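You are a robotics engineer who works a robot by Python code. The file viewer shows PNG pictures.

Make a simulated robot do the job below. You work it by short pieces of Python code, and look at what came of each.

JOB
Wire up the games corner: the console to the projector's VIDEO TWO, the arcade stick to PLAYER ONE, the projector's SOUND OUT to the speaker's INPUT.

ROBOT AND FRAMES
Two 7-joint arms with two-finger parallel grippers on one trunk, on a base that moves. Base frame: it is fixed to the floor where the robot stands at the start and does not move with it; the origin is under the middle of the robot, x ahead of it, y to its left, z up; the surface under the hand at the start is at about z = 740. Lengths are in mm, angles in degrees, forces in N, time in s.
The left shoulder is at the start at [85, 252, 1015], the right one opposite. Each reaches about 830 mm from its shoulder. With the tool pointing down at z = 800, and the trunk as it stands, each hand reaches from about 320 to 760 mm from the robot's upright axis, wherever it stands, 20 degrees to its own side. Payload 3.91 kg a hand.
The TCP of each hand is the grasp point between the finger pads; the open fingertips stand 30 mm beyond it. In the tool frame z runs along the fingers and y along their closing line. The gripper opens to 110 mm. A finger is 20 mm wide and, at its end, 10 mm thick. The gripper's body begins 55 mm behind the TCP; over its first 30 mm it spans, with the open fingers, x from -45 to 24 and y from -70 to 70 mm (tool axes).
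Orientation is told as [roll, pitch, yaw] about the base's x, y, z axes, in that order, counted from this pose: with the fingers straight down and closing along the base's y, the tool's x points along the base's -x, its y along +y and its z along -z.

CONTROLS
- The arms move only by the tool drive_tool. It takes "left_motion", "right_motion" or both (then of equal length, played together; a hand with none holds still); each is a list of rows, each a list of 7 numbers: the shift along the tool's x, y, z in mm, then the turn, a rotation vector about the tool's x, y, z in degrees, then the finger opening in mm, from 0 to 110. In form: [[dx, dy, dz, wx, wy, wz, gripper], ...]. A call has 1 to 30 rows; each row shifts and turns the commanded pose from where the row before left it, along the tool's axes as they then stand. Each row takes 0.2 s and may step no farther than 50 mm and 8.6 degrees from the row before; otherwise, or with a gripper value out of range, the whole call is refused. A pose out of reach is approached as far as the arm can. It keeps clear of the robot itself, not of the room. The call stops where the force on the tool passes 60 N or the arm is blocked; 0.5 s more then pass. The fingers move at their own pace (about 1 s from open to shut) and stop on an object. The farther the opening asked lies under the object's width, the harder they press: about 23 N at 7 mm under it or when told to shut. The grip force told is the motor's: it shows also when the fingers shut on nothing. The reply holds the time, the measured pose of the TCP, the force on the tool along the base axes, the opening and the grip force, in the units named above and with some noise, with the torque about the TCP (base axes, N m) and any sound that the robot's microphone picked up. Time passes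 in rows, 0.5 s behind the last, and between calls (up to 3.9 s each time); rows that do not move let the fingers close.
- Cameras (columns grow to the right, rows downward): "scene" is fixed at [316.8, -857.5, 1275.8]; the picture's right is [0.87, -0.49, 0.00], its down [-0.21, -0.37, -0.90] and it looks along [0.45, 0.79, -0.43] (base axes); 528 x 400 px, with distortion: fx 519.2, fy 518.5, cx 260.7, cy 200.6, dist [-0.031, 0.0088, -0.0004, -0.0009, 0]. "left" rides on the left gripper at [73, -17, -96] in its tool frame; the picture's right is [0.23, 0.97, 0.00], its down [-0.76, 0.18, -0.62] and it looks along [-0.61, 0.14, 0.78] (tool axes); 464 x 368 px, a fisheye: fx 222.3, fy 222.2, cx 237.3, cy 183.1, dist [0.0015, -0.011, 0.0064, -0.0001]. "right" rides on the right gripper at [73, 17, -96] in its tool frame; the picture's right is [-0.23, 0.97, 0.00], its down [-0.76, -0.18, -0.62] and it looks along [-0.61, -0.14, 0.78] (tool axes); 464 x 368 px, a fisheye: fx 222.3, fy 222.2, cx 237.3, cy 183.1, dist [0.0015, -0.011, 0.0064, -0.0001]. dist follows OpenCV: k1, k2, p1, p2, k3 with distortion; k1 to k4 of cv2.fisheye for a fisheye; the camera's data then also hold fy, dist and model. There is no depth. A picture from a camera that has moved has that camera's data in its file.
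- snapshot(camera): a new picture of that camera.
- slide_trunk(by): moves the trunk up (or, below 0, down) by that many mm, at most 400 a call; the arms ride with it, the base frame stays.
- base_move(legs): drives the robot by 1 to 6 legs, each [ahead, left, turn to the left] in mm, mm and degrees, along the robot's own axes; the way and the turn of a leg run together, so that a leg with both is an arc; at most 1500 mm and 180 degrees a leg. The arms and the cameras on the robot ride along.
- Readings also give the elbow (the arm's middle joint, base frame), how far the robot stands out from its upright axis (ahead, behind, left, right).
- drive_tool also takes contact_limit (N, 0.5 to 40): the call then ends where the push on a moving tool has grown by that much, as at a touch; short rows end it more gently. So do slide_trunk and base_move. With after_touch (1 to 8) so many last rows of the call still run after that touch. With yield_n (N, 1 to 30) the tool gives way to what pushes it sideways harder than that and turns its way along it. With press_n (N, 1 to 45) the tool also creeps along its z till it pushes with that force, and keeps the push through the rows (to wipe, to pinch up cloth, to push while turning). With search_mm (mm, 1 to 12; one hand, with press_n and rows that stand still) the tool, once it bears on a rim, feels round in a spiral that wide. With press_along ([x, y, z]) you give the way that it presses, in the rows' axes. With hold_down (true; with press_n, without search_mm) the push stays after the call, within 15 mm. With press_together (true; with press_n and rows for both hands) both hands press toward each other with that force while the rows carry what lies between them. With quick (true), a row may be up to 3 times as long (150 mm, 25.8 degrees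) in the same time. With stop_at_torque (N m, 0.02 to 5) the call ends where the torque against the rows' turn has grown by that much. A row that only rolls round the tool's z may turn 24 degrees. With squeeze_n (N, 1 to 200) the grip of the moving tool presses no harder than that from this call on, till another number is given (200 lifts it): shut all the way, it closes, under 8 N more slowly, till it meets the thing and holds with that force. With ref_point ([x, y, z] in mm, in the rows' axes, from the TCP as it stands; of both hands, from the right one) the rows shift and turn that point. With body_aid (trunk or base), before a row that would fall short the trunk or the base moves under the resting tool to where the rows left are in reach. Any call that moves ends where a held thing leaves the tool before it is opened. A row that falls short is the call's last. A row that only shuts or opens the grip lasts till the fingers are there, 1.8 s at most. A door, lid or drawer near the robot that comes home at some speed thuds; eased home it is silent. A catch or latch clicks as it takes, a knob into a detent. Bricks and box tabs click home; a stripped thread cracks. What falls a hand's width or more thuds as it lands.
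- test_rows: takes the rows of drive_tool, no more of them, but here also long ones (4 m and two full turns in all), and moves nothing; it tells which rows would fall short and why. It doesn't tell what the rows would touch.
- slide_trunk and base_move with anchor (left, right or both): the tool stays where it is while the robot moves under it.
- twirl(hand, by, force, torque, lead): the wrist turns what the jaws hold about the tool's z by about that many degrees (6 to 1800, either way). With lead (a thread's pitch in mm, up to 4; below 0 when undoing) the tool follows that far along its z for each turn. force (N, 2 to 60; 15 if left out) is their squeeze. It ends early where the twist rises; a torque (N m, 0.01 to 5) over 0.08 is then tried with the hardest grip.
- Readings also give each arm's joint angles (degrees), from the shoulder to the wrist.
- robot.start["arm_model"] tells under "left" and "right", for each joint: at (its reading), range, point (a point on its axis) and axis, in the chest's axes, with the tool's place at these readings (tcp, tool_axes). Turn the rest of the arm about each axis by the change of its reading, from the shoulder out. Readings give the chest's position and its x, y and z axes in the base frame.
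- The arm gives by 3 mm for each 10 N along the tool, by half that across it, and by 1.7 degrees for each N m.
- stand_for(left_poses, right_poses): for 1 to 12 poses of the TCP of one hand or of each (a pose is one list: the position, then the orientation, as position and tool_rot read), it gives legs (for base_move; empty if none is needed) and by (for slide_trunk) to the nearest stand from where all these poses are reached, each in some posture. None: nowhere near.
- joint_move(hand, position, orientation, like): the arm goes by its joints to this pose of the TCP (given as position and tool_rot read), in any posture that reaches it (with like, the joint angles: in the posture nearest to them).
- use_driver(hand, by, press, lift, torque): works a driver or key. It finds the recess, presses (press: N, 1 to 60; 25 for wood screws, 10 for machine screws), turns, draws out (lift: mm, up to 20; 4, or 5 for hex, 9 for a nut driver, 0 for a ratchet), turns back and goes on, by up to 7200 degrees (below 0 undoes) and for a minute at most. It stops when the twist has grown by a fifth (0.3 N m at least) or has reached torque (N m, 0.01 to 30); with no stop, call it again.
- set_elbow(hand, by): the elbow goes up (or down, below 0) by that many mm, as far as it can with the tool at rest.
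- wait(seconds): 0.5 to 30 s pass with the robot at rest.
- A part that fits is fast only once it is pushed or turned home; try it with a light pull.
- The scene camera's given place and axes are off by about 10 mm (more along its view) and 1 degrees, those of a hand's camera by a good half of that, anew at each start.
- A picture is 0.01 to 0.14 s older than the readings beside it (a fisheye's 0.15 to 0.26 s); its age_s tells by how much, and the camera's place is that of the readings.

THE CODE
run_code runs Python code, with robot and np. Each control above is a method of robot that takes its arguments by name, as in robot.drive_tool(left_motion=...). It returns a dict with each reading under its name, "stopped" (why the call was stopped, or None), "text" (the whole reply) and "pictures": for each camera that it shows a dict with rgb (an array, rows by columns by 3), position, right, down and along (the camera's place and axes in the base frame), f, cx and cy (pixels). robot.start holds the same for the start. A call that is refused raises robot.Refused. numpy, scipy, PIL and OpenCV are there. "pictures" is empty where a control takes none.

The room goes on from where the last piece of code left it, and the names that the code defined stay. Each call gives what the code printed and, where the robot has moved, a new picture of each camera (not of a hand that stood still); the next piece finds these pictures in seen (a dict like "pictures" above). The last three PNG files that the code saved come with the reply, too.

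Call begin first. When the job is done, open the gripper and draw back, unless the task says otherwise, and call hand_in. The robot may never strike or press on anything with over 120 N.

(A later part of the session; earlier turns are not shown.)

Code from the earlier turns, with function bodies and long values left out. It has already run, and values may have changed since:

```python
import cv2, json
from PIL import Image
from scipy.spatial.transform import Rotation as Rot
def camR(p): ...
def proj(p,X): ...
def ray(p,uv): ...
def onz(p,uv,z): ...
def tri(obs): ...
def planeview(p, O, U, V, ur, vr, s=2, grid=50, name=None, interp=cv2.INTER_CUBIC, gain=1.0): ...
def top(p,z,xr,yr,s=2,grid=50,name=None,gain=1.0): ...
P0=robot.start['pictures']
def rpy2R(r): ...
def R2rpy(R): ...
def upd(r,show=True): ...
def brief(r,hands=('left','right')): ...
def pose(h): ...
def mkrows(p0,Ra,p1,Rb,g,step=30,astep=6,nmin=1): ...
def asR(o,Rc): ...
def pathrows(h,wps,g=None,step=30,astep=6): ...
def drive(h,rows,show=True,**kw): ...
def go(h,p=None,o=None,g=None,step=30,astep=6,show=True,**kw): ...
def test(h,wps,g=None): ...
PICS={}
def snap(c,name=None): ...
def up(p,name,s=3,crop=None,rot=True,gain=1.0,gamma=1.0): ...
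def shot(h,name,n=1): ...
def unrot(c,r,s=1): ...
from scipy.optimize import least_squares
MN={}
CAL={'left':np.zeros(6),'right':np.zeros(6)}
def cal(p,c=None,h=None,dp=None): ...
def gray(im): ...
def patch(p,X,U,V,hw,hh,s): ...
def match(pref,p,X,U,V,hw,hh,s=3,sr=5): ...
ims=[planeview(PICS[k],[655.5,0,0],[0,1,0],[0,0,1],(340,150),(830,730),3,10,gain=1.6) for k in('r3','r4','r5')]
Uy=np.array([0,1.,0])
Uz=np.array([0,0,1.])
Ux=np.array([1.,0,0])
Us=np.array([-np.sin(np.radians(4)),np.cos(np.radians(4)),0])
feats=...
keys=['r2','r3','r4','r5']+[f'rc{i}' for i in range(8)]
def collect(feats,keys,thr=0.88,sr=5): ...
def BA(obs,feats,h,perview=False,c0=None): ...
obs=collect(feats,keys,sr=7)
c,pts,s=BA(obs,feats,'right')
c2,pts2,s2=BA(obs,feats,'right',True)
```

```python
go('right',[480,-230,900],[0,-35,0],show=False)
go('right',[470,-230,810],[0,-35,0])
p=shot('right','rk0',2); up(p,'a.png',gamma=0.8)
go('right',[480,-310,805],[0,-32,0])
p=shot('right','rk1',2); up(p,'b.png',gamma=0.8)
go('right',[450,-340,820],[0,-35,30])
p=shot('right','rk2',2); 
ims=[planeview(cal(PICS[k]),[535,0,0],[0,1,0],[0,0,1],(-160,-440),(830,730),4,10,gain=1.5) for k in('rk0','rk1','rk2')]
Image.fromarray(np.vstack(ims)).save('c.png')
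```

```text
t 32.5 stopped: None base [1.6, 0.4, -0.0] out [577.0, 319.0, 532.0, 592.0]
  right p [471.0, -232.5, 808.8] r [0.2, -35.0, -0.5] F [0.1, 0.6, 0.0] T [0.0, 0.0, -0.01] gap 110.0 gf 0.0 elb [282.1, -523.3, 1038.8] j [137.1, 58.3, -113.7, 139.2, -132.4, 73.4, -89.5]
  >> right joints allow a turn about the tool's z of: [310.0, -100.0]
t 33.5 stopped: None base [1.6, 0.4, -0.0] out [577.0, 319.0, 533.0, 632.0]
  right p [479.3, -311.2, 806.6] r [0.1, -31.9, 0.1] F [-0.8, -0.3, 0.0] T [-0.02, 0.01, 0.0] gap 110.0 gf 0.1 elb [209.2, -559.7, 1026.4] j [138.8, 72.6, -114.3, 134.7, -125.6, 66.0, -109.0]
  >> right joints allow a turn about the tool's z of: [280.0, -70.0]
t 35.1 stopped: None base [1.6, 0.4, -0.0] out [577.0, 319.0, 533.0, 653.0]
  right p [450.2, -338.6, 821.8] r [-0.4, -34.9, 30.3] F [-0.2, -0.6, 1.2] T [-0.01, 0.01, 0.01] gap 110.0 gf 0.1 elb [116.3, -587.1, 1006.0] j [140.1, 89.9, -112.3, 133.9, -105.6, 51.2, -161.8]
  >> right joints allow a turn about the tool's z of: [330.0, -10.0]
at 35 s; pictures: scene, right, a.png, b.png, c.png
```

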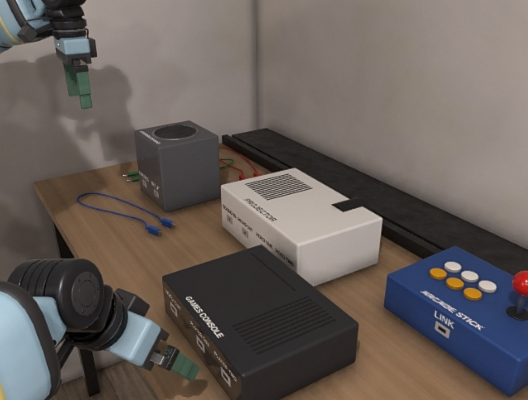

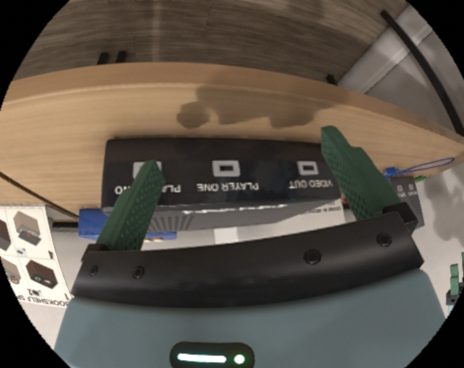

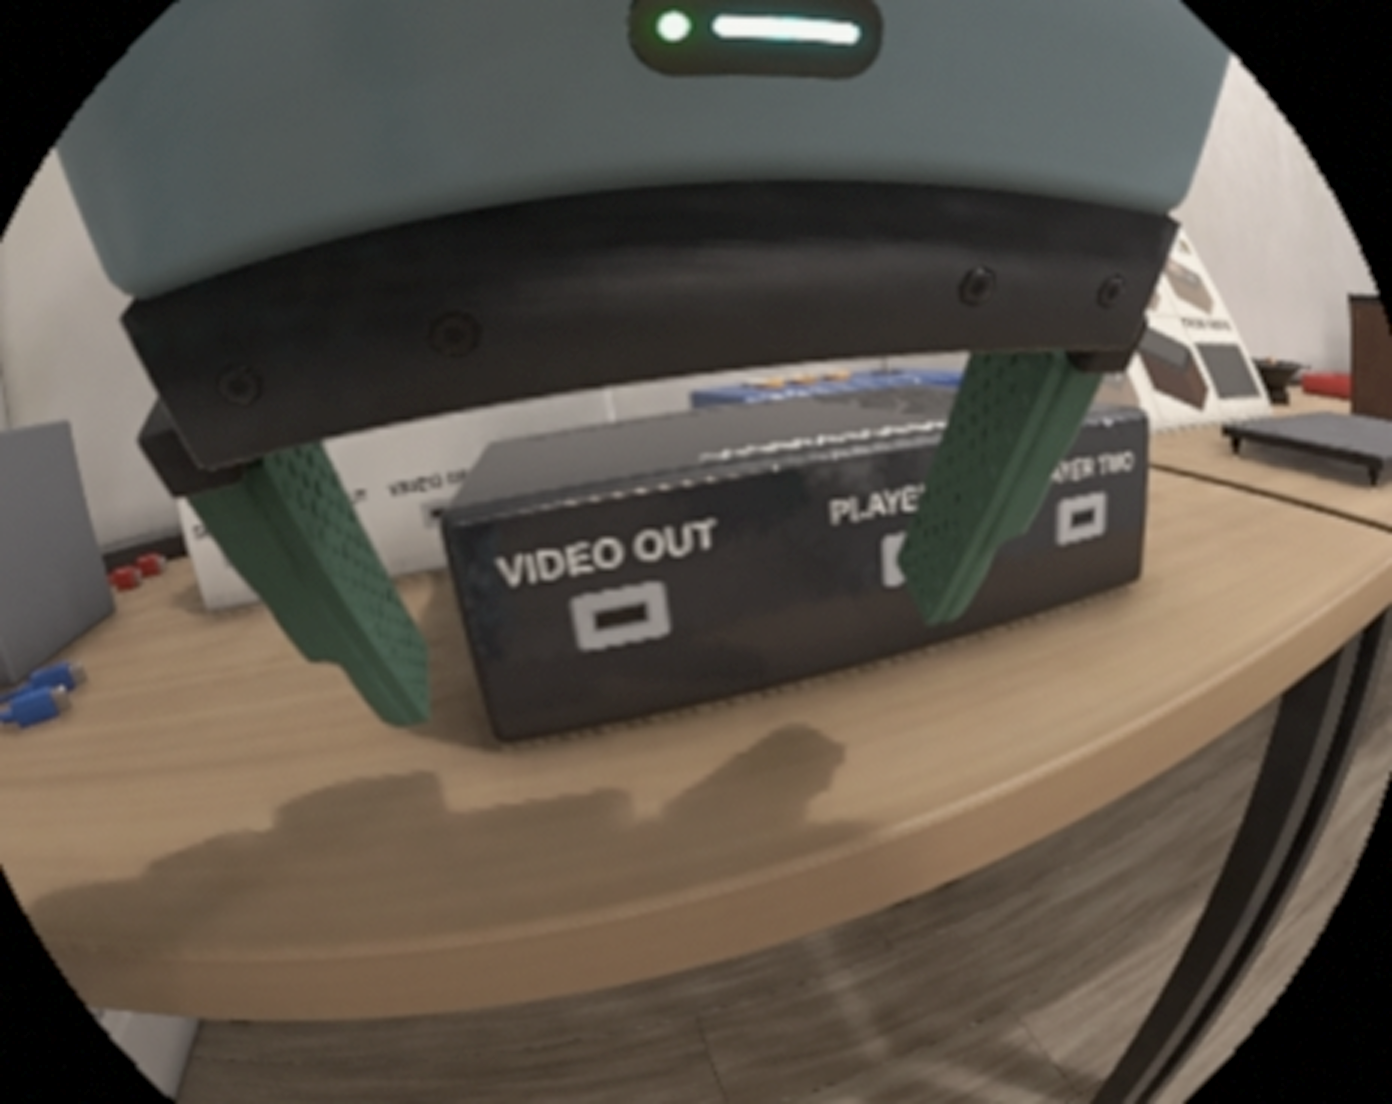

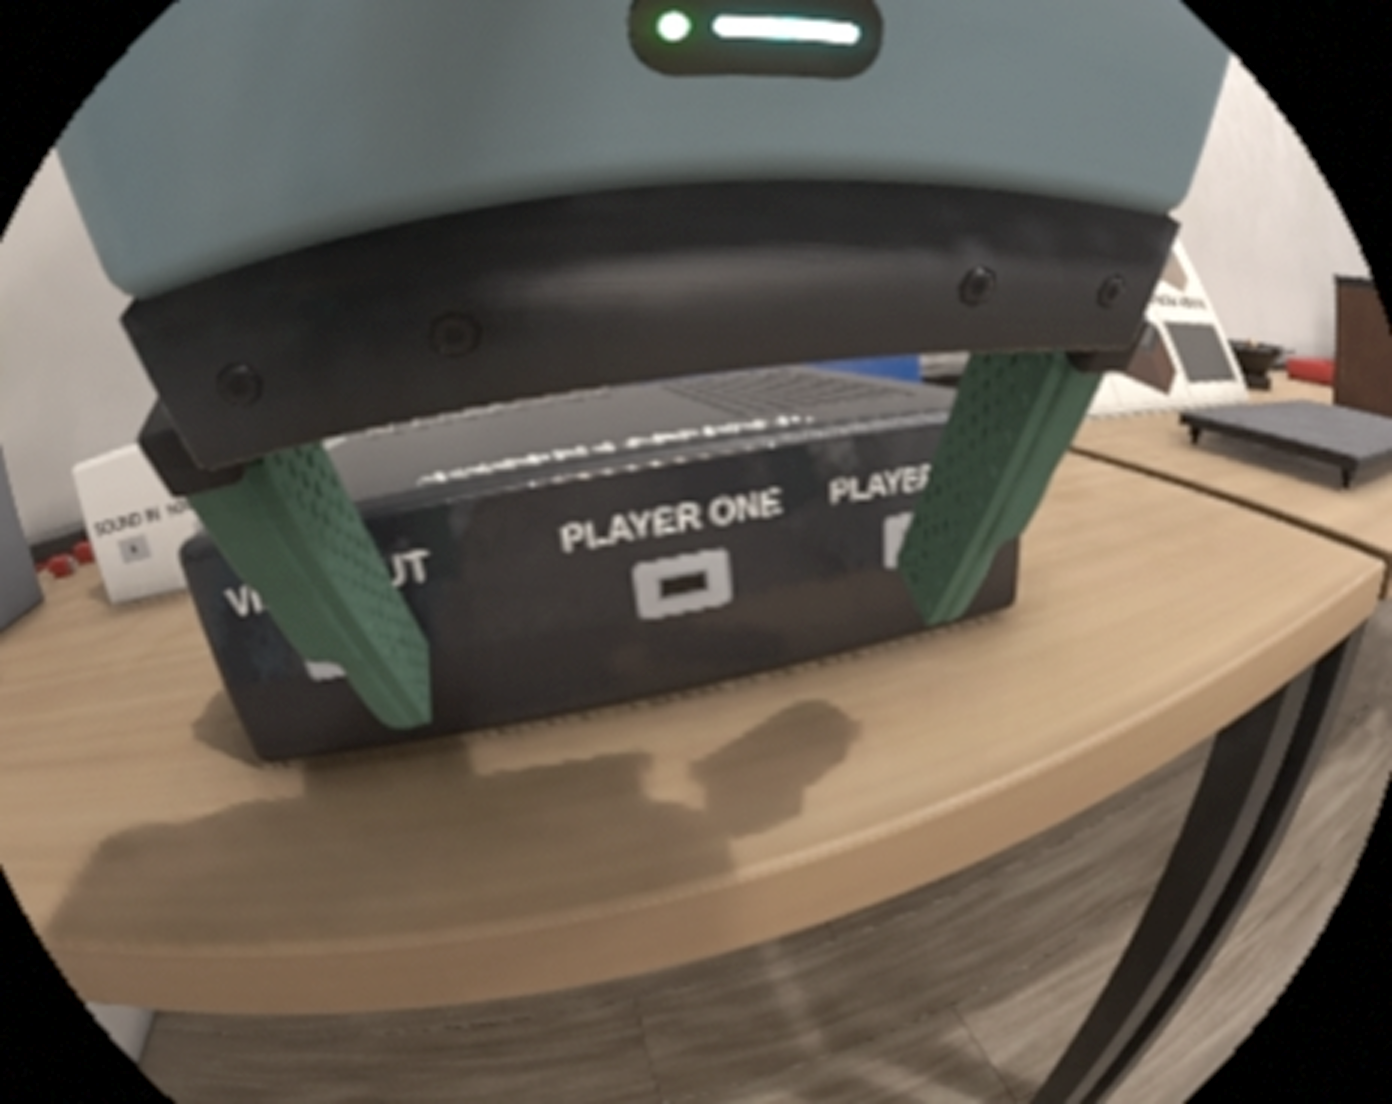

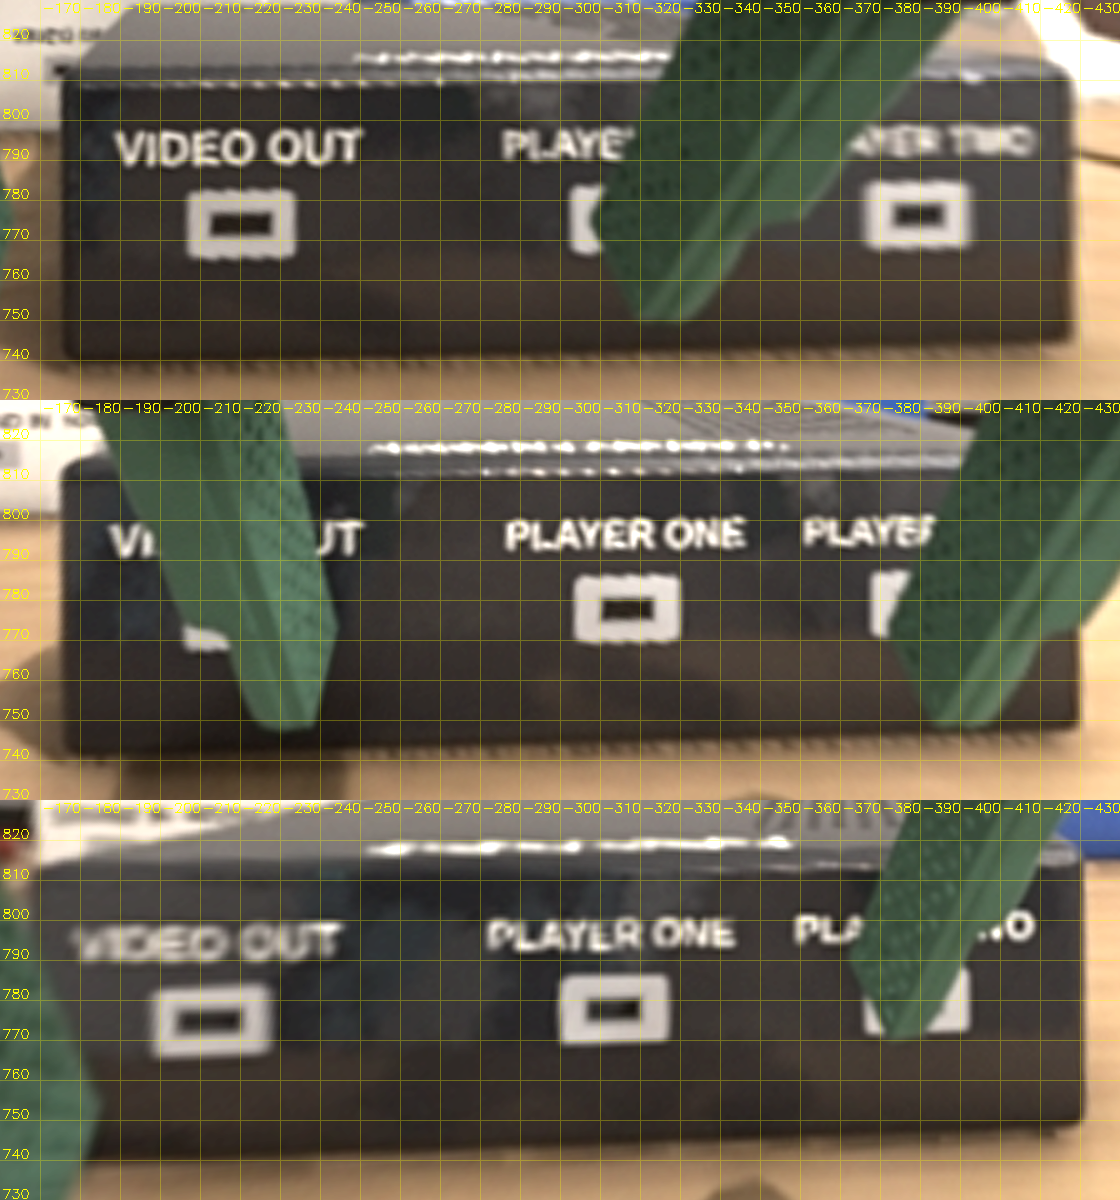

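```python
Uc=np.array([-np.sin(np.radians(1.5)),np.cos(np.radians(1.5)),0])
featsK={'VO':([534,-220,774.5],Uc,17,11,'rk0'),'P1':([535,-316.5,778],Uc,17,11,'rk1'),'P2':([537,-391,778],Uc,17,11,'rk0'),'tVID':([533,-203,793],Uc,14,7,'rk0'),'tUT':([533,-243,793],Uc,9,7,'rk0'),'tPLA':([535,-299,796],Uc,14,7,'rk1'),'tON':([535,-335,796],Uc,14,7,'rk1'),'tPL2':([537,-368,797],Uc,9,7,'rk1')}
obsK=collect(featsK,['rk0','rk1','rk2'],0.85,sr=10)
obsK=[o for o in obsK if sum(q[0]==o[0] for q in obsK)>1]
c3,pts3,s3=BA(obs+obsK,{**feats,**featsK},'right',True); print(pts3)
ims=[top(cal(PICS[k]),762,(585,675),(55,145),6,10,gain=1.5) for k in('r3','r4','r5')]
Image.fromarray(np.hstack(ims)).save('a.png')
```

```text
cal [ 2.31 -3.    1.19 -0.39  0.03 -0.64] sd [0.76 1.09 0.7  0.14 0.17 0.18] rms 0.06575599746459256 n 100
r2 5 [-0.01  0.01] | r3 4 [-0.01  0.  ] | r4 6 [-0.01 -0.  ] | r5 8 [-0.   -0.01] | rc0 7 [-0.  0.] | rc1 7 [-0.01 -0.  ] | rc2 8 [0.01 0.  ] | rc3 7 [ 0.   -0.01] | rc4 7 [0. 0.] | rc5 11 [0.   0.01] | rc6 6 [0.   0.01] | rc7 9 [-0. -0.] | rk0 4 [-0.    0.02] | rk1 4 [ 0.01 -0.  ] | rk2 7 [-0.01  0.01] | 
{'IN': array([653.56, 208.69, 776.07]), 'P1': array([ 533.34, -315.01,  778.37]), 'PH': array([648.13, 284.43, 773.13]), 'SI': array([742.22,   7.54, 777.37]), 'SO': array([742.59, -59.9 , 777.88]), 'V1': array([ 743.49, -134.16,  777.56]), 'VO': array([ 527.84, -220.26,  778.23]), 'tIN': array([742.52, -12.49, 795.6 ]), 'tON': array([ 534.46, -333.58,  795.98]), 'tONE': array([ 744.12, -152.18,  795.4 ]), 'tOUT': array([743.22, -79.18, 796.17]), 'tPL2': array([ 536.15, -366.28,  797.31]), 'tPLA': array([ 532.31, -297.52,  796.39]), 'tS': array([741.71,  26.48, 795.5 ]), 'tS2': array([742.9 , -41.88, 795.85]), 'tUT': array([ 529.67, -242.88,  795.58]), 'tVI': array([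 743.8 , -115.34,  795.12]), 'tVID': array([ 526.86, -203.73,  796.12])}
at 35 s; pictures: a.png
```

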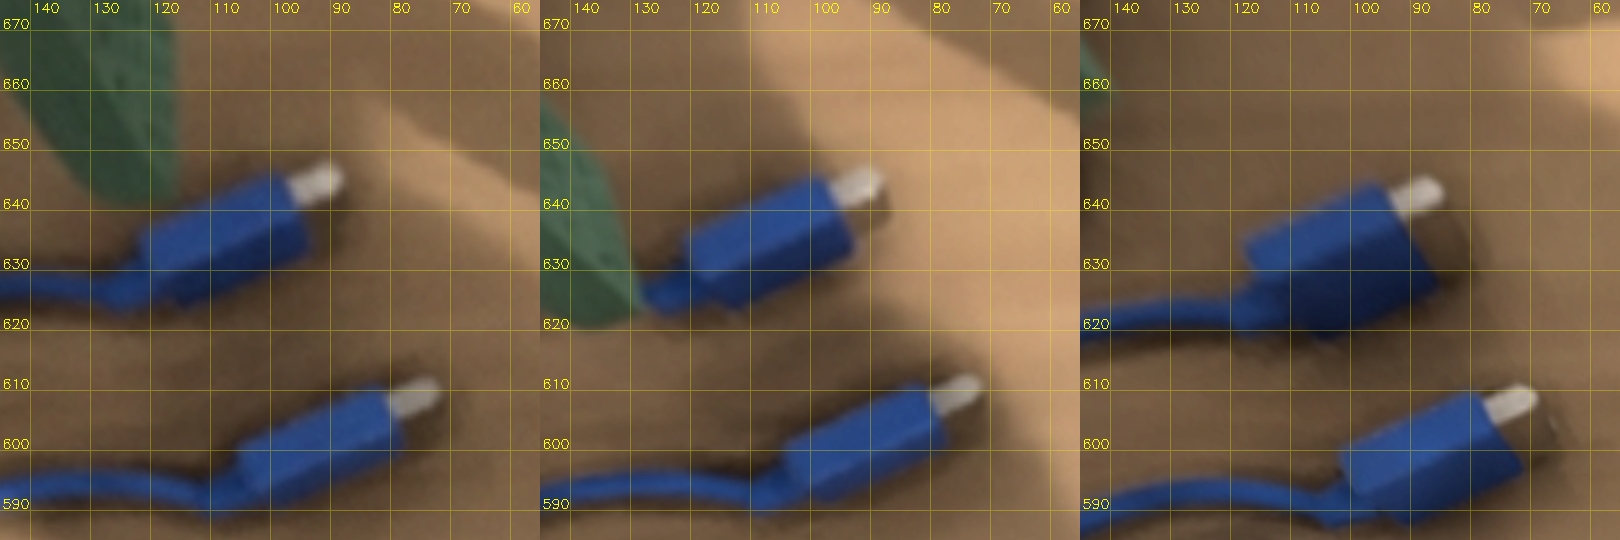

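```python
CAL['right']=c3.copy()
a=np.radians(-65);d=np.array([np.cos(a),np.sin(a),0]);n=np.array([np.sin(a),-np.cos(a),0])
ims=[planeview(cal(PICS[k]),np.array([601.5,92,0])+2.2*n,d,Uz,(-25,35),(775,730),10,5,gain=1.8) for k in('r5','rc6','rc5')]
ims2=[planeview(cal(PICS[k]),np.array([637.5,109,0])+2.2*n,d,Uz,(-25,35),(775,730),10,5,gain=1.8) for k in('r5','rc6','rc5')]
Image.fromarray(np.vstack([np.hstack(ims),np.hstack(ims2)])).save('a.png')
r=robot.stand_for(right_poses=[[910,235,765,0,-30,0],[950,240,765,0,-30,0]]); print(r['text'])
r=robot.stand_for(left_poses=[[910,235,765,0,-30,0],[950,240,765,0,-30,0]]); print(r['text'])
r=robot.stand_for(left_poses=[[910,235,765,0,0,-110],[950,240,765,0,0,-110]]); print(r['text'])
r=robot.stand_for(right_poses=[[910,235,765,0,0,-110],[950,240,765,0,0,-110]]); print(r['text'])
r=robot.stand_for(right_poses=[[830,-480,790,0,-30,0]]); print(r['text'])
```

```text
legs: [[300.0, 150.0, 0.0], [0.0, 0.0, 15.0]]
by: 0.0
legs: [[300.0, 0.0, 0.0]]
by: 0.0
legs: [[375.0, 0.0, 0.0]]
by: 0.0
legs: [[300.0, 150.0, 0.0], [0.0, 0.0, 30.0]]
by: 0.0
legs: [[150.0, -150.0, 0.0]]
by: 0.0
at 35 s; pictures: scene, a.png
```

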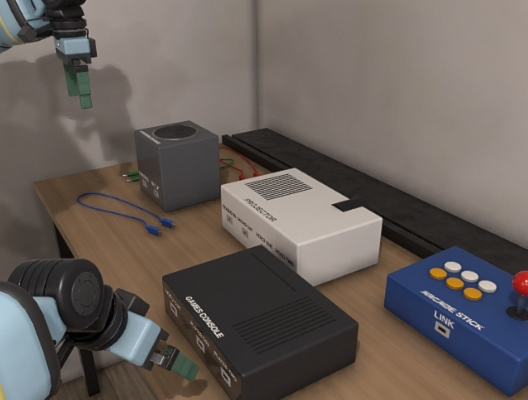

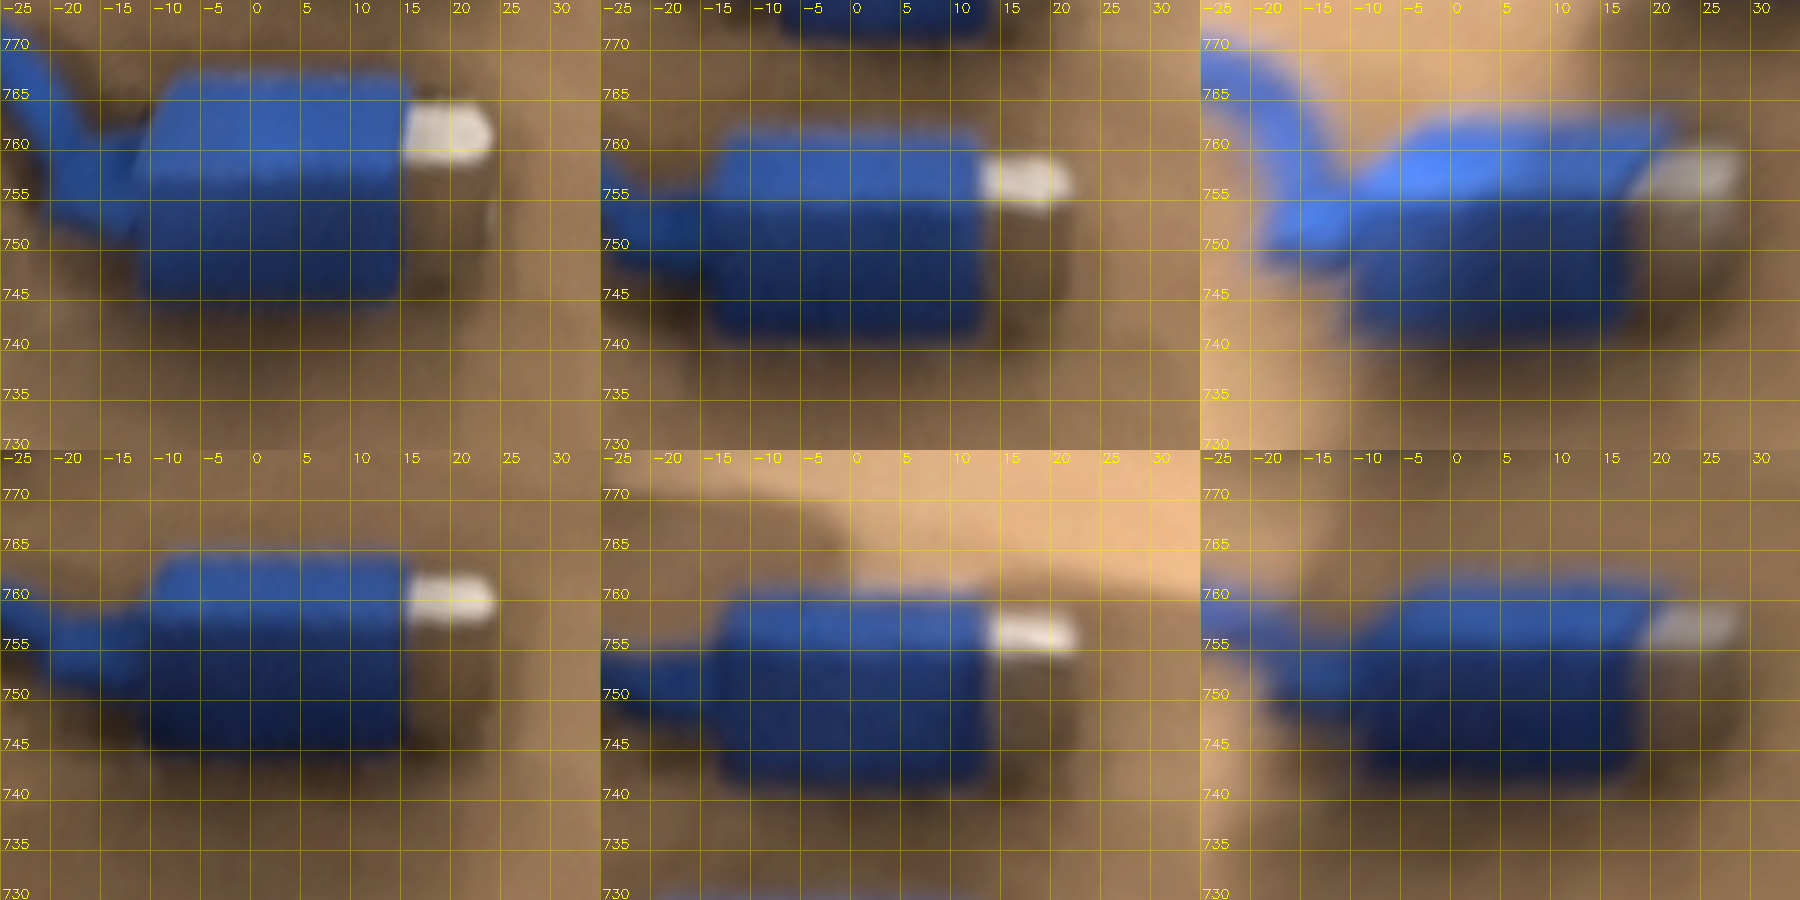

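```python
wps=[([470,-330,940],[0,0,0]),([470,-330,940],[0,0,-120]),([450,-400,940],[0,0,-230])]
test('right',wps)
r=drive('right',pathrows('right',wps,astep=8))
p=shot('right','body0'); up(p,'a.png')
```

```text
every row is in reach
t 42.8 stopped: None base [1.6, 0.4, -0.0] out [577.0, 319.0, 533.0, 633.0]
  right p [449.6, -400.5, 937.7] r [-0.1, -0.3, 129.7] F [0.1, 0.1, 0.2] T [0.01, 0.02, -0.02] gap 110.0 gf 0.1 elb [195.9, -562.5, 1066.7] j [151.5, 73.8, -101.1, 111.4, -77.5, 100.7, 88.3]
  >> right joints allow a turn about the tool's z of: [80.0, -260.0]
at 43 s; pictures: scene, right, a.png
```

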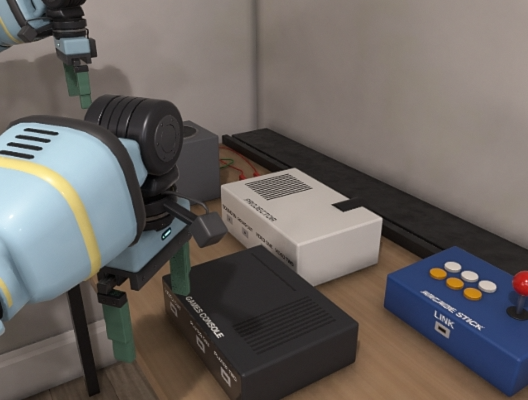

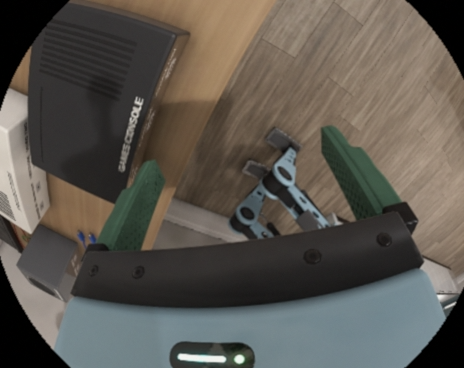

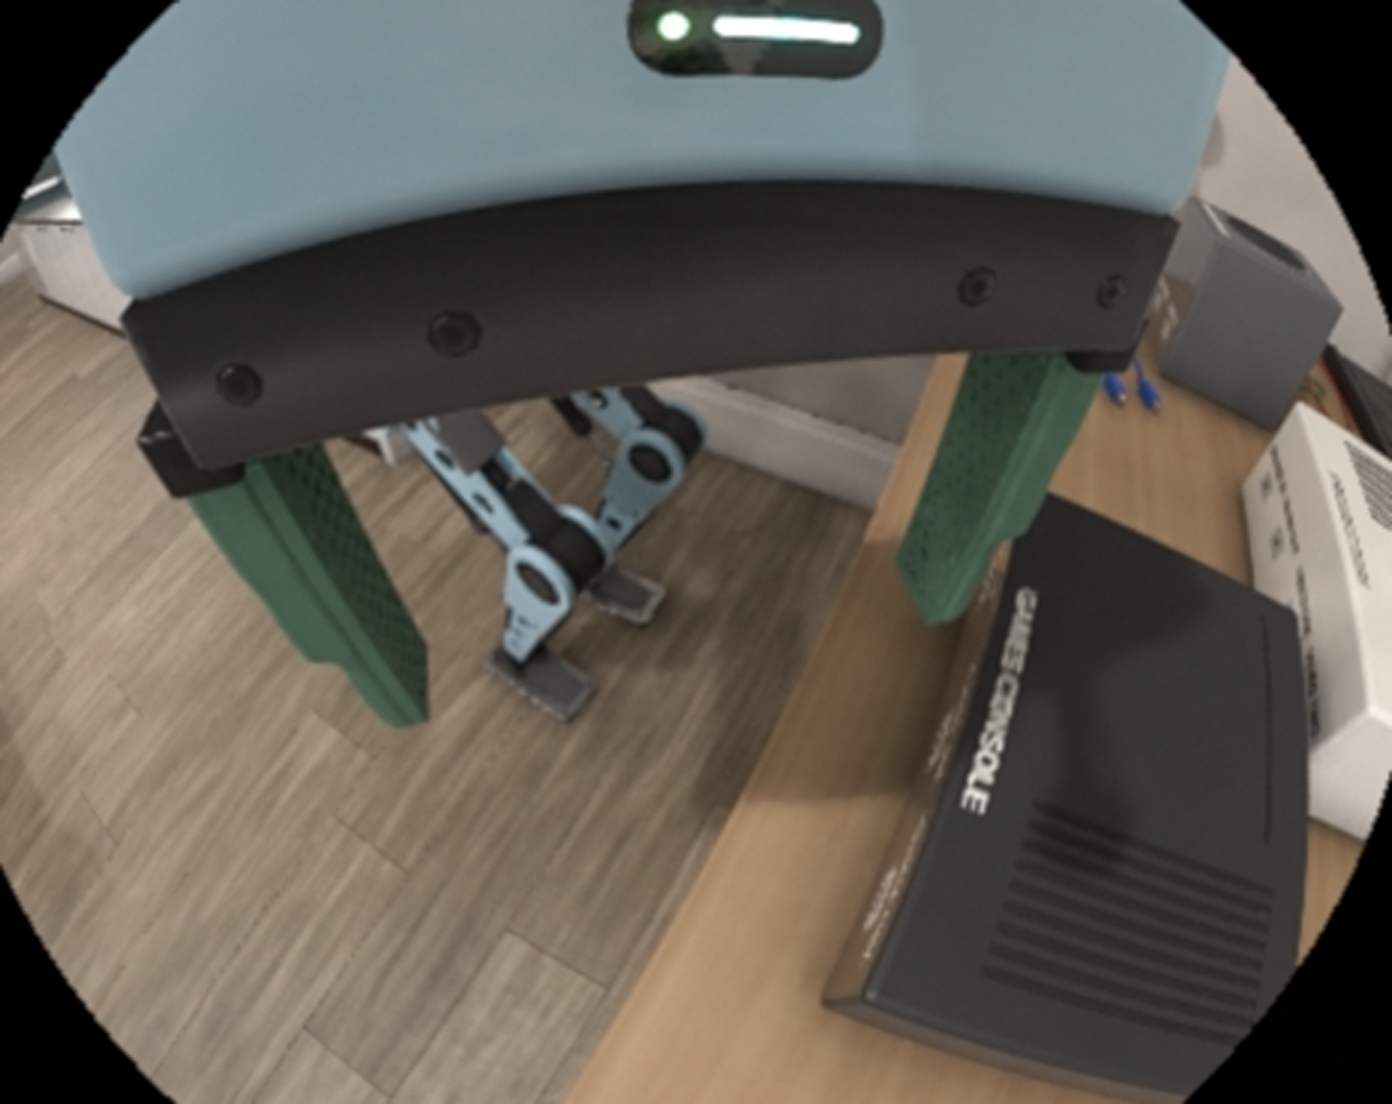

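```python
Rl=Rot.from_euler('z',110,degrees=True).as_matrix()@rpy2R([0,-35,0])
test('right',[([380,-330,900],Rl)])
r=go('right',[380,-330,900],Rl)
p=shot('right','body1'); up(p,'a.png')
planeview(cal(p),[0,-100,0],Ux,Uz,(-400,600),(1300,0),0.8,100,'b.png');
```

```text
every row is in reach
t 44.6 stopped: None base [1.6, 0.4, -0.0] out [577.0, 318.0, 534.0, 647.0]
  right p [380.1, -328.6, 900.6] r [0.4, -34.7, 110.1] F [0.2, 0.1, 0.0] T [0.02, 0.04, 0.01] gap 110.0 gf 0.2 elb [147.5, -578.1, 1032.5] j [142.8, 83.6, -102.4, 118.1, -51.9, 85.5, 104.1]
  >> right joints allow a turn about the tool's z of: [70.0, -270.0]
at 45 s; pictures: scene, right, a.png, b.png
```

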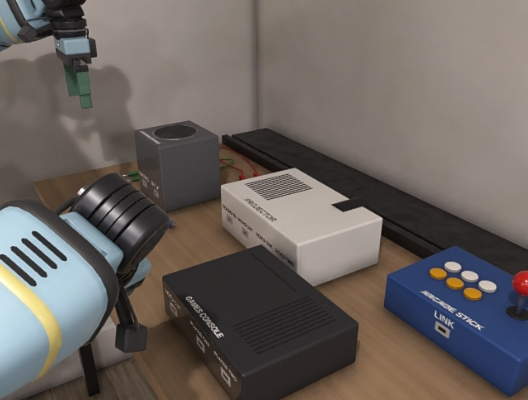

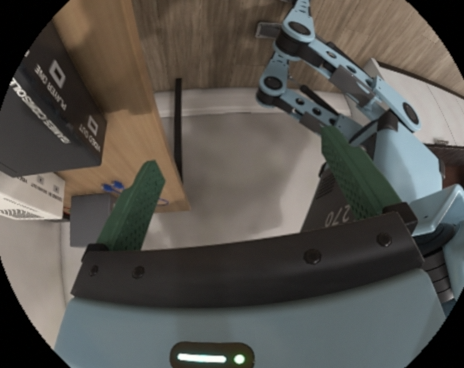

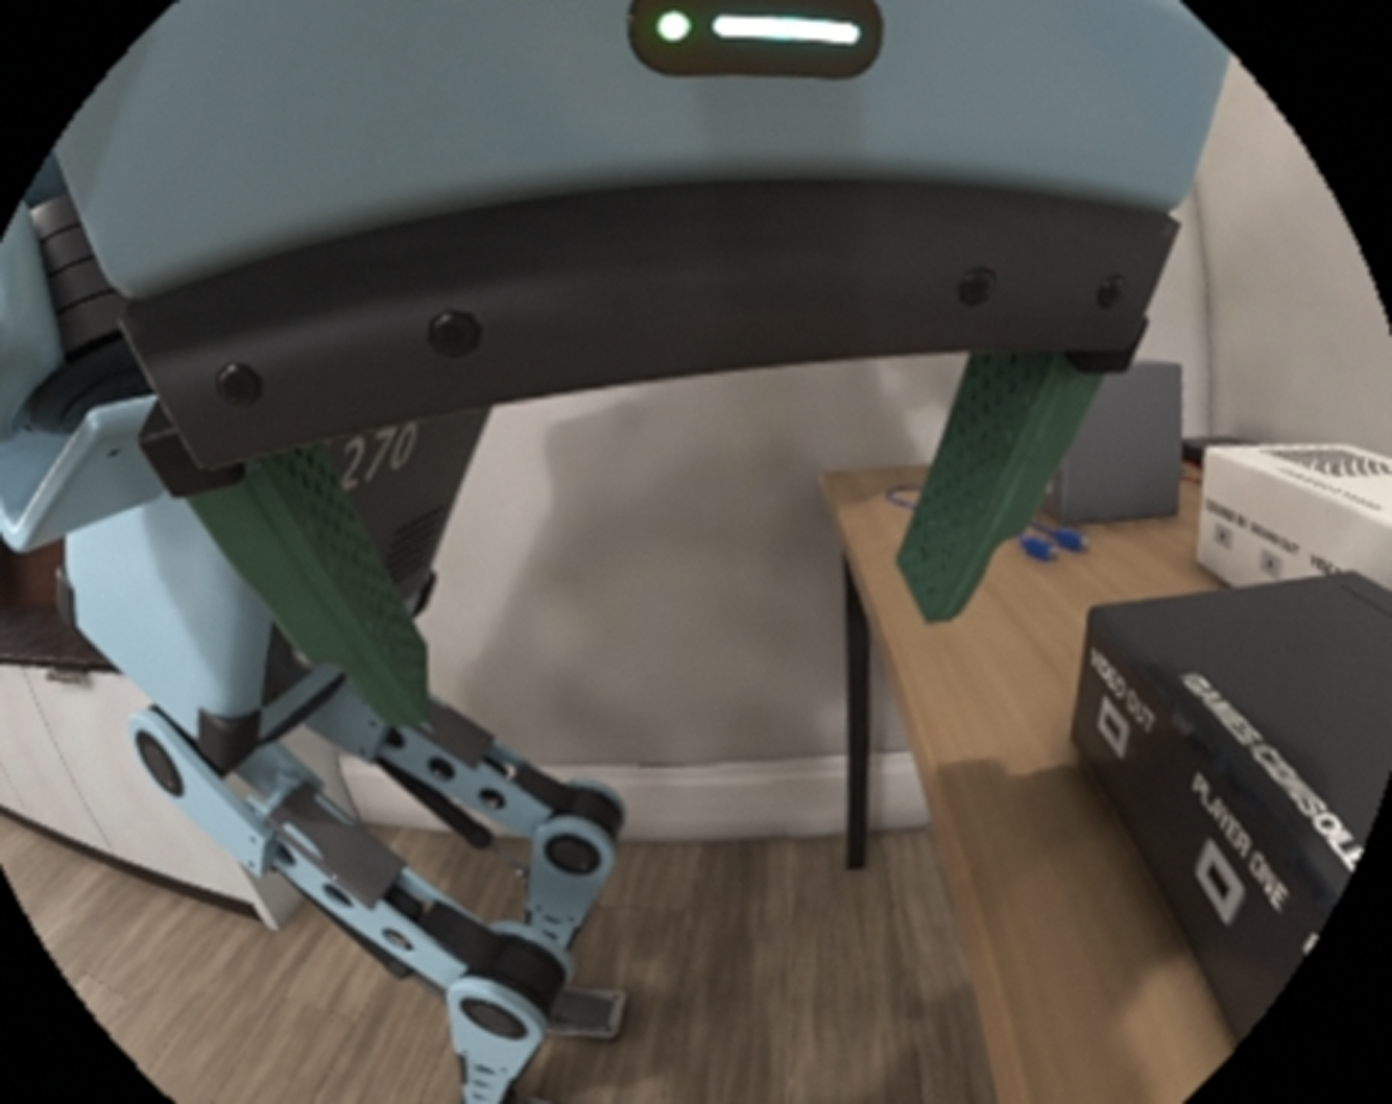

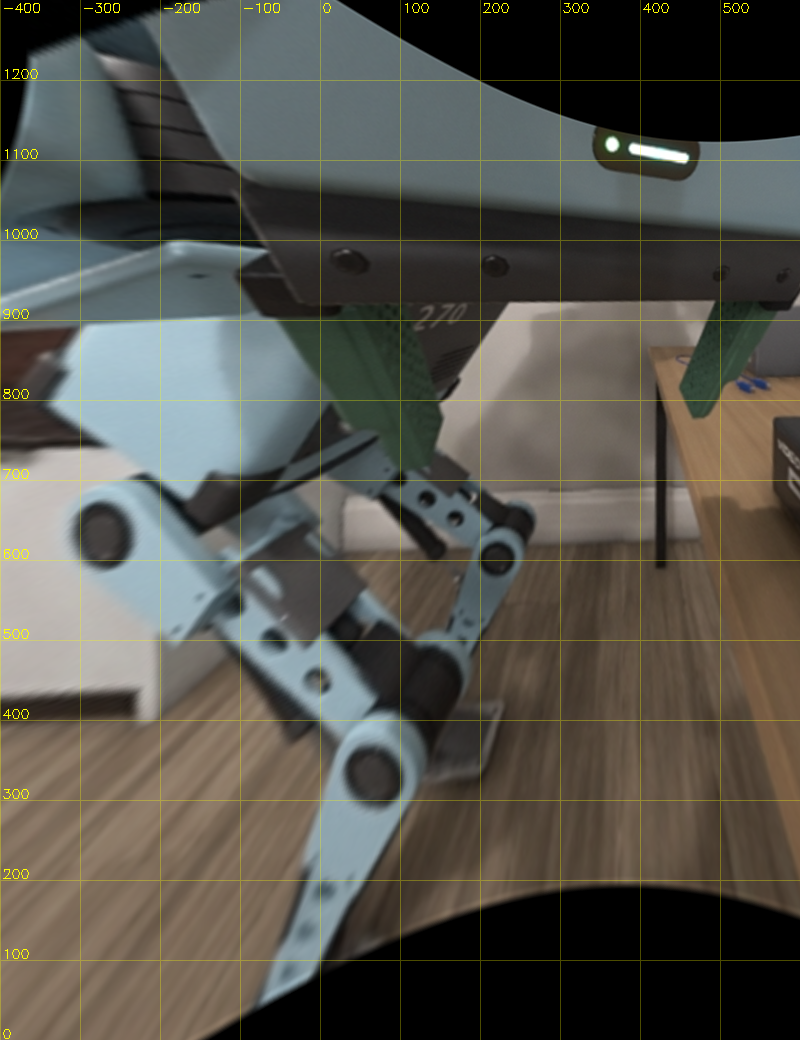

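```python
wps=[([450,-350,1000],[0,0,-230]),([480,-300,1000],[0,0,-120]),([500,-200,1000],[0,-10,0])]
test('right',wps)
r=drive('right',pathrows('right',wps,astep=8))
r=robot.base_move(legs=[[0,-100,0],[300,0,0]]); upd(r)
p=shot('left','l1',2); up(p,'a.png')
top(p,745,(620,1100),(50,600),2.5,50,'b.png',gain=1.3);
```

```text
every row is in reach
t 52.5 stopped: None base [1.6, 0.4, -0.0] out [577.0, 319.0, 533.0, 532.0]
  right p [500.5, -201.7, 1000.5] r [0.1, -10.0, 0.0] F [-0.9, 0.8, 0.2] T [-0.04, 0.02, -0.03] gap 110.0 gf 0.0 elb [330.5, -463.1, 1099.0] j [142.2, 44.3, -81.0, 108.6, -80.4, 101.5, -114.4]
  >> right joints allow a turn about the tool's z of: [290.0, -50.0]
t 56.0 stopped: None base [302.3, -98.6, 0.3] out [577.0, 319.0, 533.0, 532.0]
  left p [825.9, 153.4, 1031.5] r [-0.1, 0.0, 0.0] F [-0.1, 0.6, 0.8] T [0.01, 0.03, 0.01] gap 109.9 gf 0.1 elb [640.2, 356.5, 1089.0] j [139.4, 43.0, -74.5, 92.4, 102.8, -114.5, 53.7]
  right p [802.4, -300.2, 999.9] r [0.1, -10.0, -0.1] F [-0.8, 0.0, 0.0] T [0.02, -0.04, -0.03] gap 110.0 gf 0.1 elb [631.1, -564.7, 1095.3] j [142.2, 44.3, -81.0, 108.6, -80.4, 101.5, -114.3]
at 56 s; pictures: scene, right, left, a.png, b.png
```

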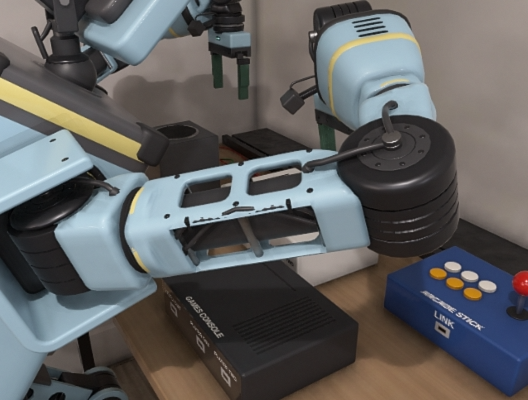

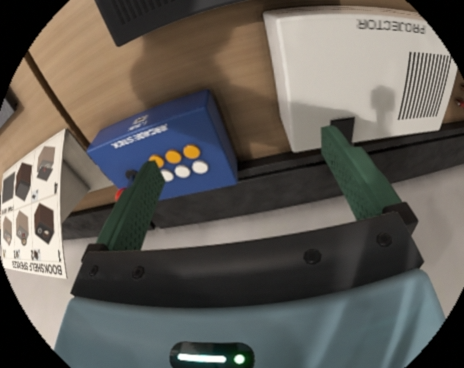

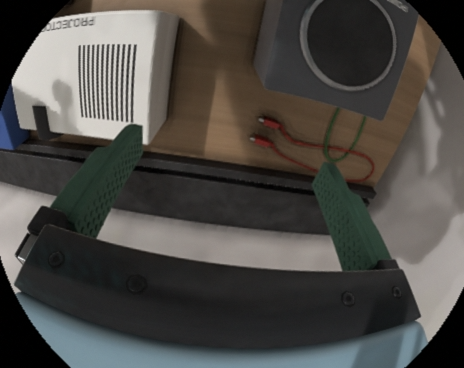

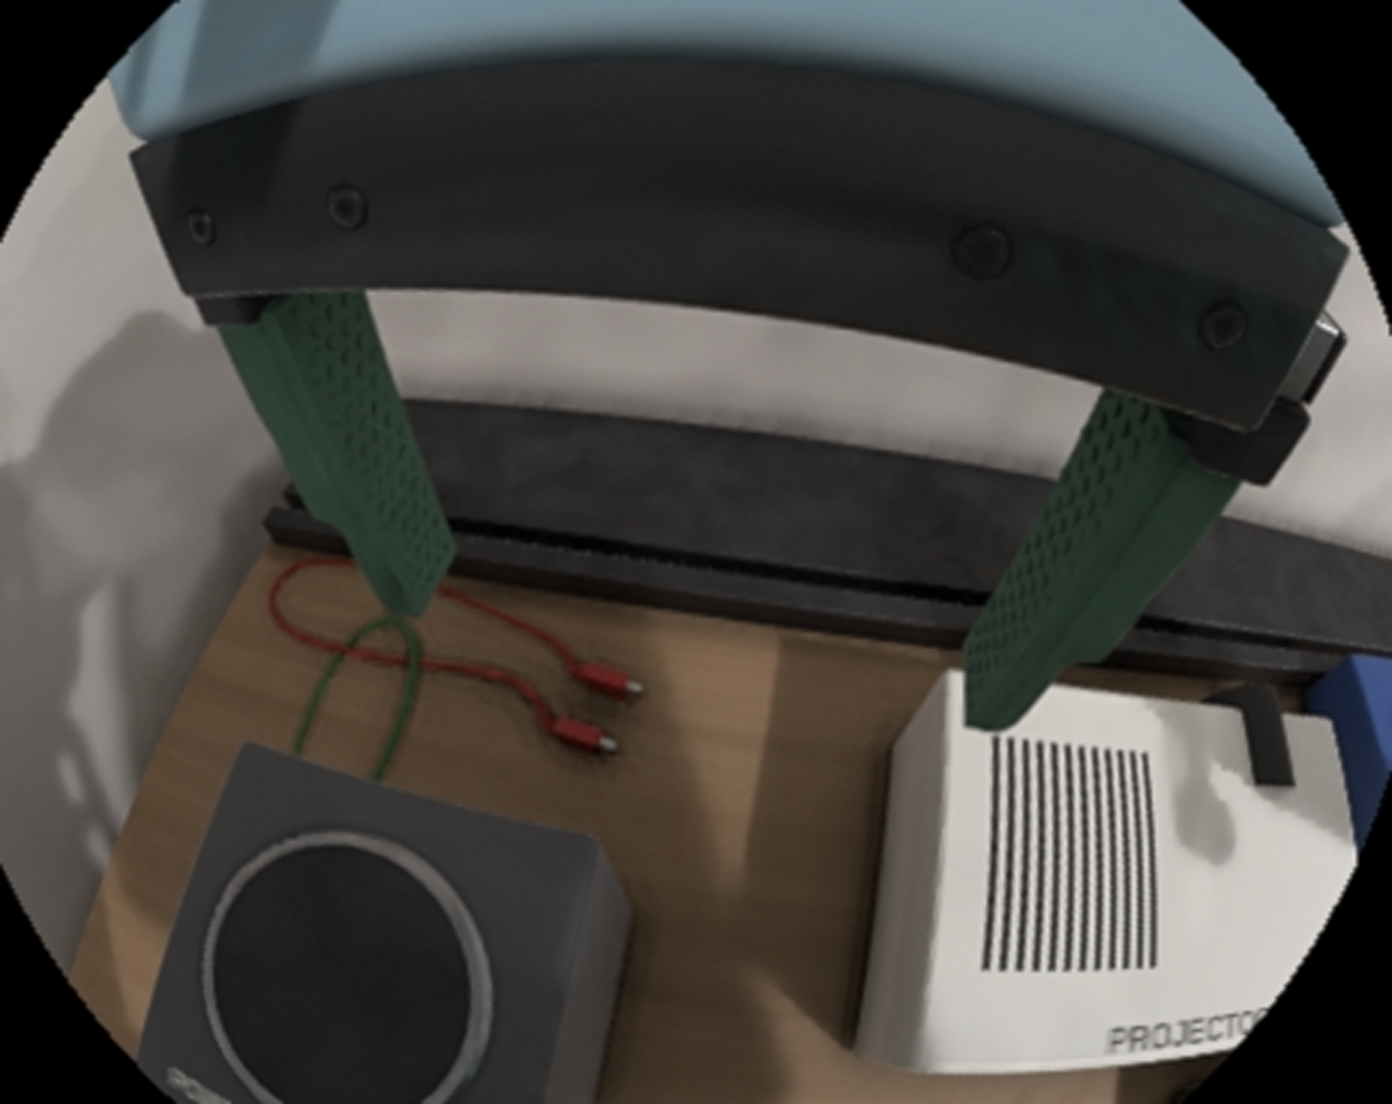

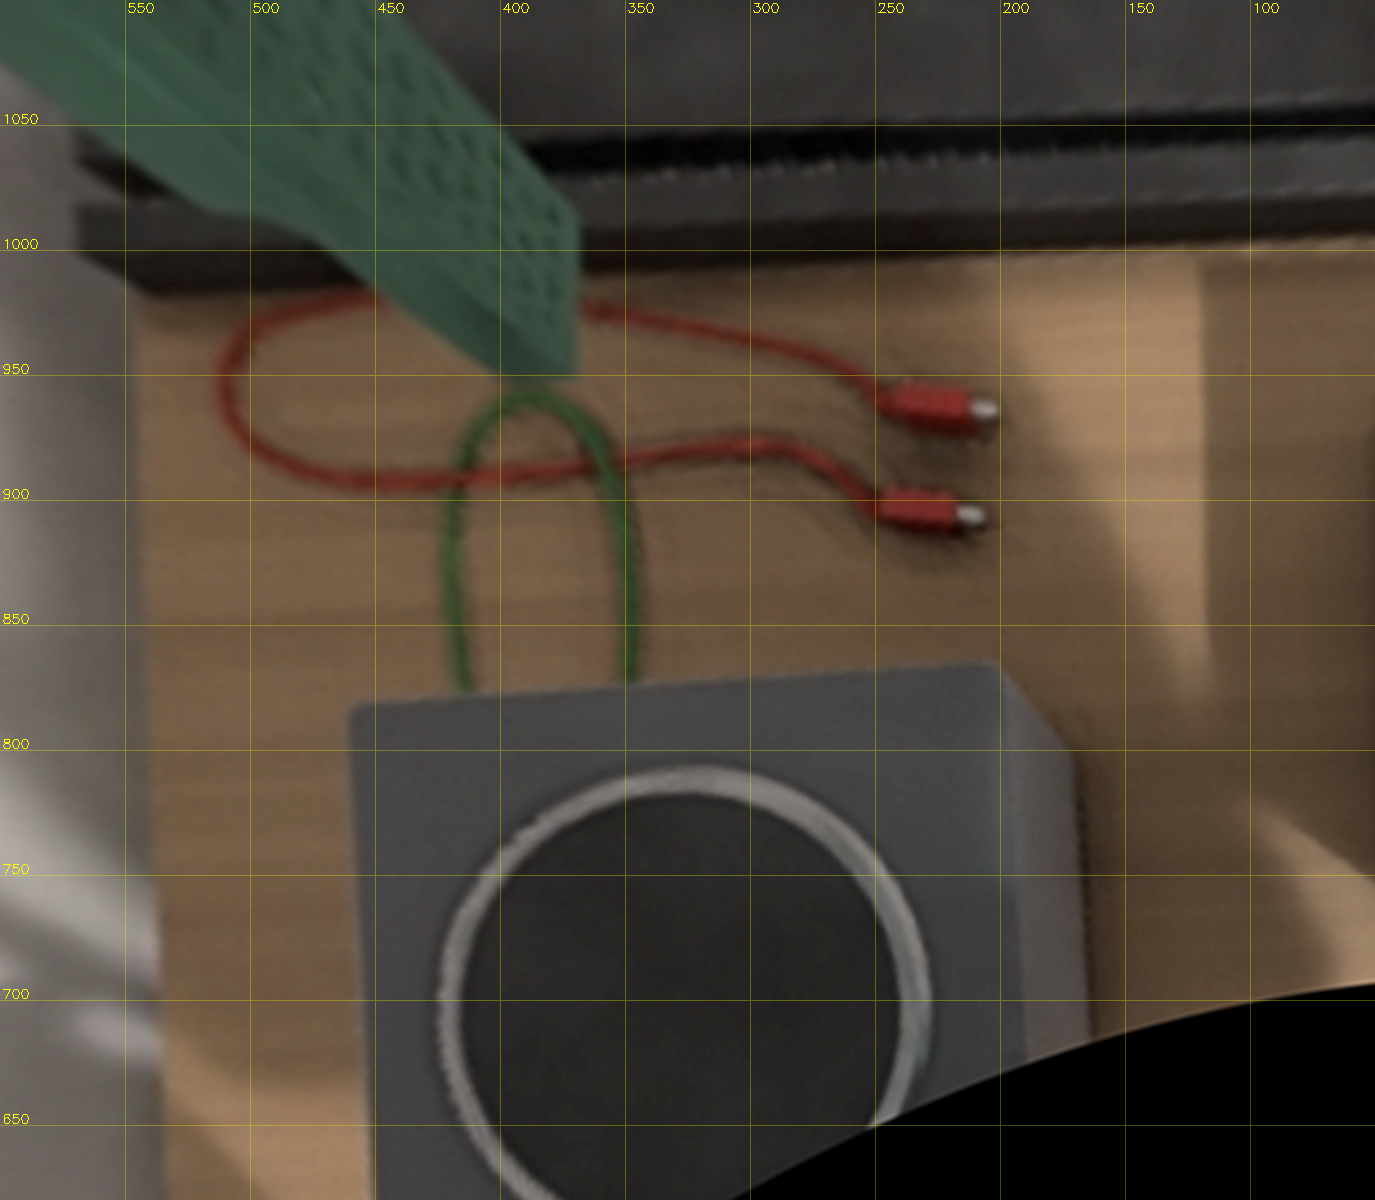

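```python
for k in('left','right','scene'): P0[k]['hand']=k
def u3(c,r): return np.array([(c+.5)/3-.5,(r+.5)/3-.5])
# speaker top corners
print('spk top back right',tri([(PICS['l1'],unrot(597,840,3)),(P0['left'],u3(480,752)),(P0['scene'],u3(655,407))]))
print('spk top back left',tri([(PICS['l1'],unrot(245,742,3)),(P0['left'],u3(727,780)),(P0['scene'],u3(570,362))]))
print('spk top front right',tri([(P0['left'],u3(457,562)),(P0['scene'],u3(478,440))]))
print('spk top front left',tri([(P0['left'],u3(779,598)),(P0['scene'],u3(404,391))]))
test('left',[([900,300,980],[0,10,0])])
test('left',[([900,340,960],[0,0,0])])
```

```text
spk top back right (array([795.29, 173.1 , 910.36]), [array([ 1.7, -3.4]), array([ 0.6, -2.4]), array([ 2.5, -2.2])])
spk top back left (array([786.87, 321.66, 907.87]), [array([ 1.3, -2.1]), array([ 0.6, -2.4]), array([ 2.2, -1.7])])
spk top front right (array([648.54, 164.76, 909.68]), [array([ 0.5, -2.8]), array([ 1.1, -1.3])])
spk top front left (array([638.05, 307.72, 908.01]), [array([ 0.4, -2.4]), array([ 0.9, -1. ])])
every row is in reach
every row is in reach
at 56 s; pictures: scene
```

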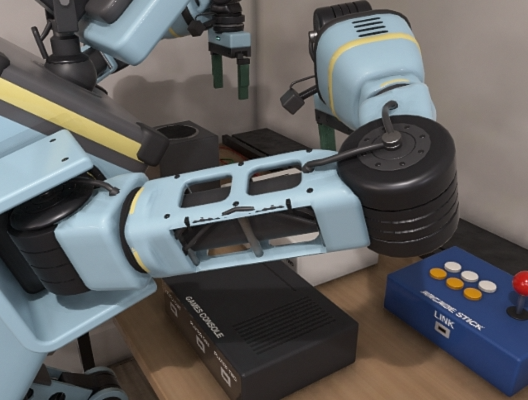

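```python
test('left',[([910,340,980],[0,0,0]),([930,360,880],[0,0,0])])
go('left',[910,340,980],[0,0,0])
go('left',[930,360,880],[0,0,0])
p=shot('left','l2',3); up(p,'a.png',gamma=0.8)
top(p,746,(820,1020),(180,540),4,20,'b.png',gain=1.5);
```

```text
every row is in reach
t 58.1 stopped: None base [302.7, -98.6, 0.3] out [654.0, 319.0, 546.0, 532.0]
  left p [909.8, 338.7, 980.1] r [-0.2, 0.1, 0.0] F [0.6, -0.5, -0.5] T [-0.01, -0.03, 0.02] gap 109.9 gf 0.1 elb [614.0, 383.7, 1081.8] j [142.1, 48.8, -90.4, 62.7, 94.6, -106.3, 14.4]
  >> left joints allow a turn about the tool's z of: [180.0, -160.0]
t 59.4 stopped: None base [302.7, -98.6, 0.3] out [674.0, 319.0, 549.0, 532.0]
  left p [930.6, 361.7, 880.8] r [0.5, 0.1, 0.0] F [-0.3, -1.0, -0.6] T [0.03, -0.01, 0.04] gap 109.9 gf 0.1 elb [621.8, 384.9, 1038.3] j [131.3, 49.3, -91.2, 59.7, 91.5, -95.3, 10.3]
  >> left joints allow a turn about the tool's z of: [180.0, -160.0]
at 59 s; pictures: scene, left, a.png, b.png
```

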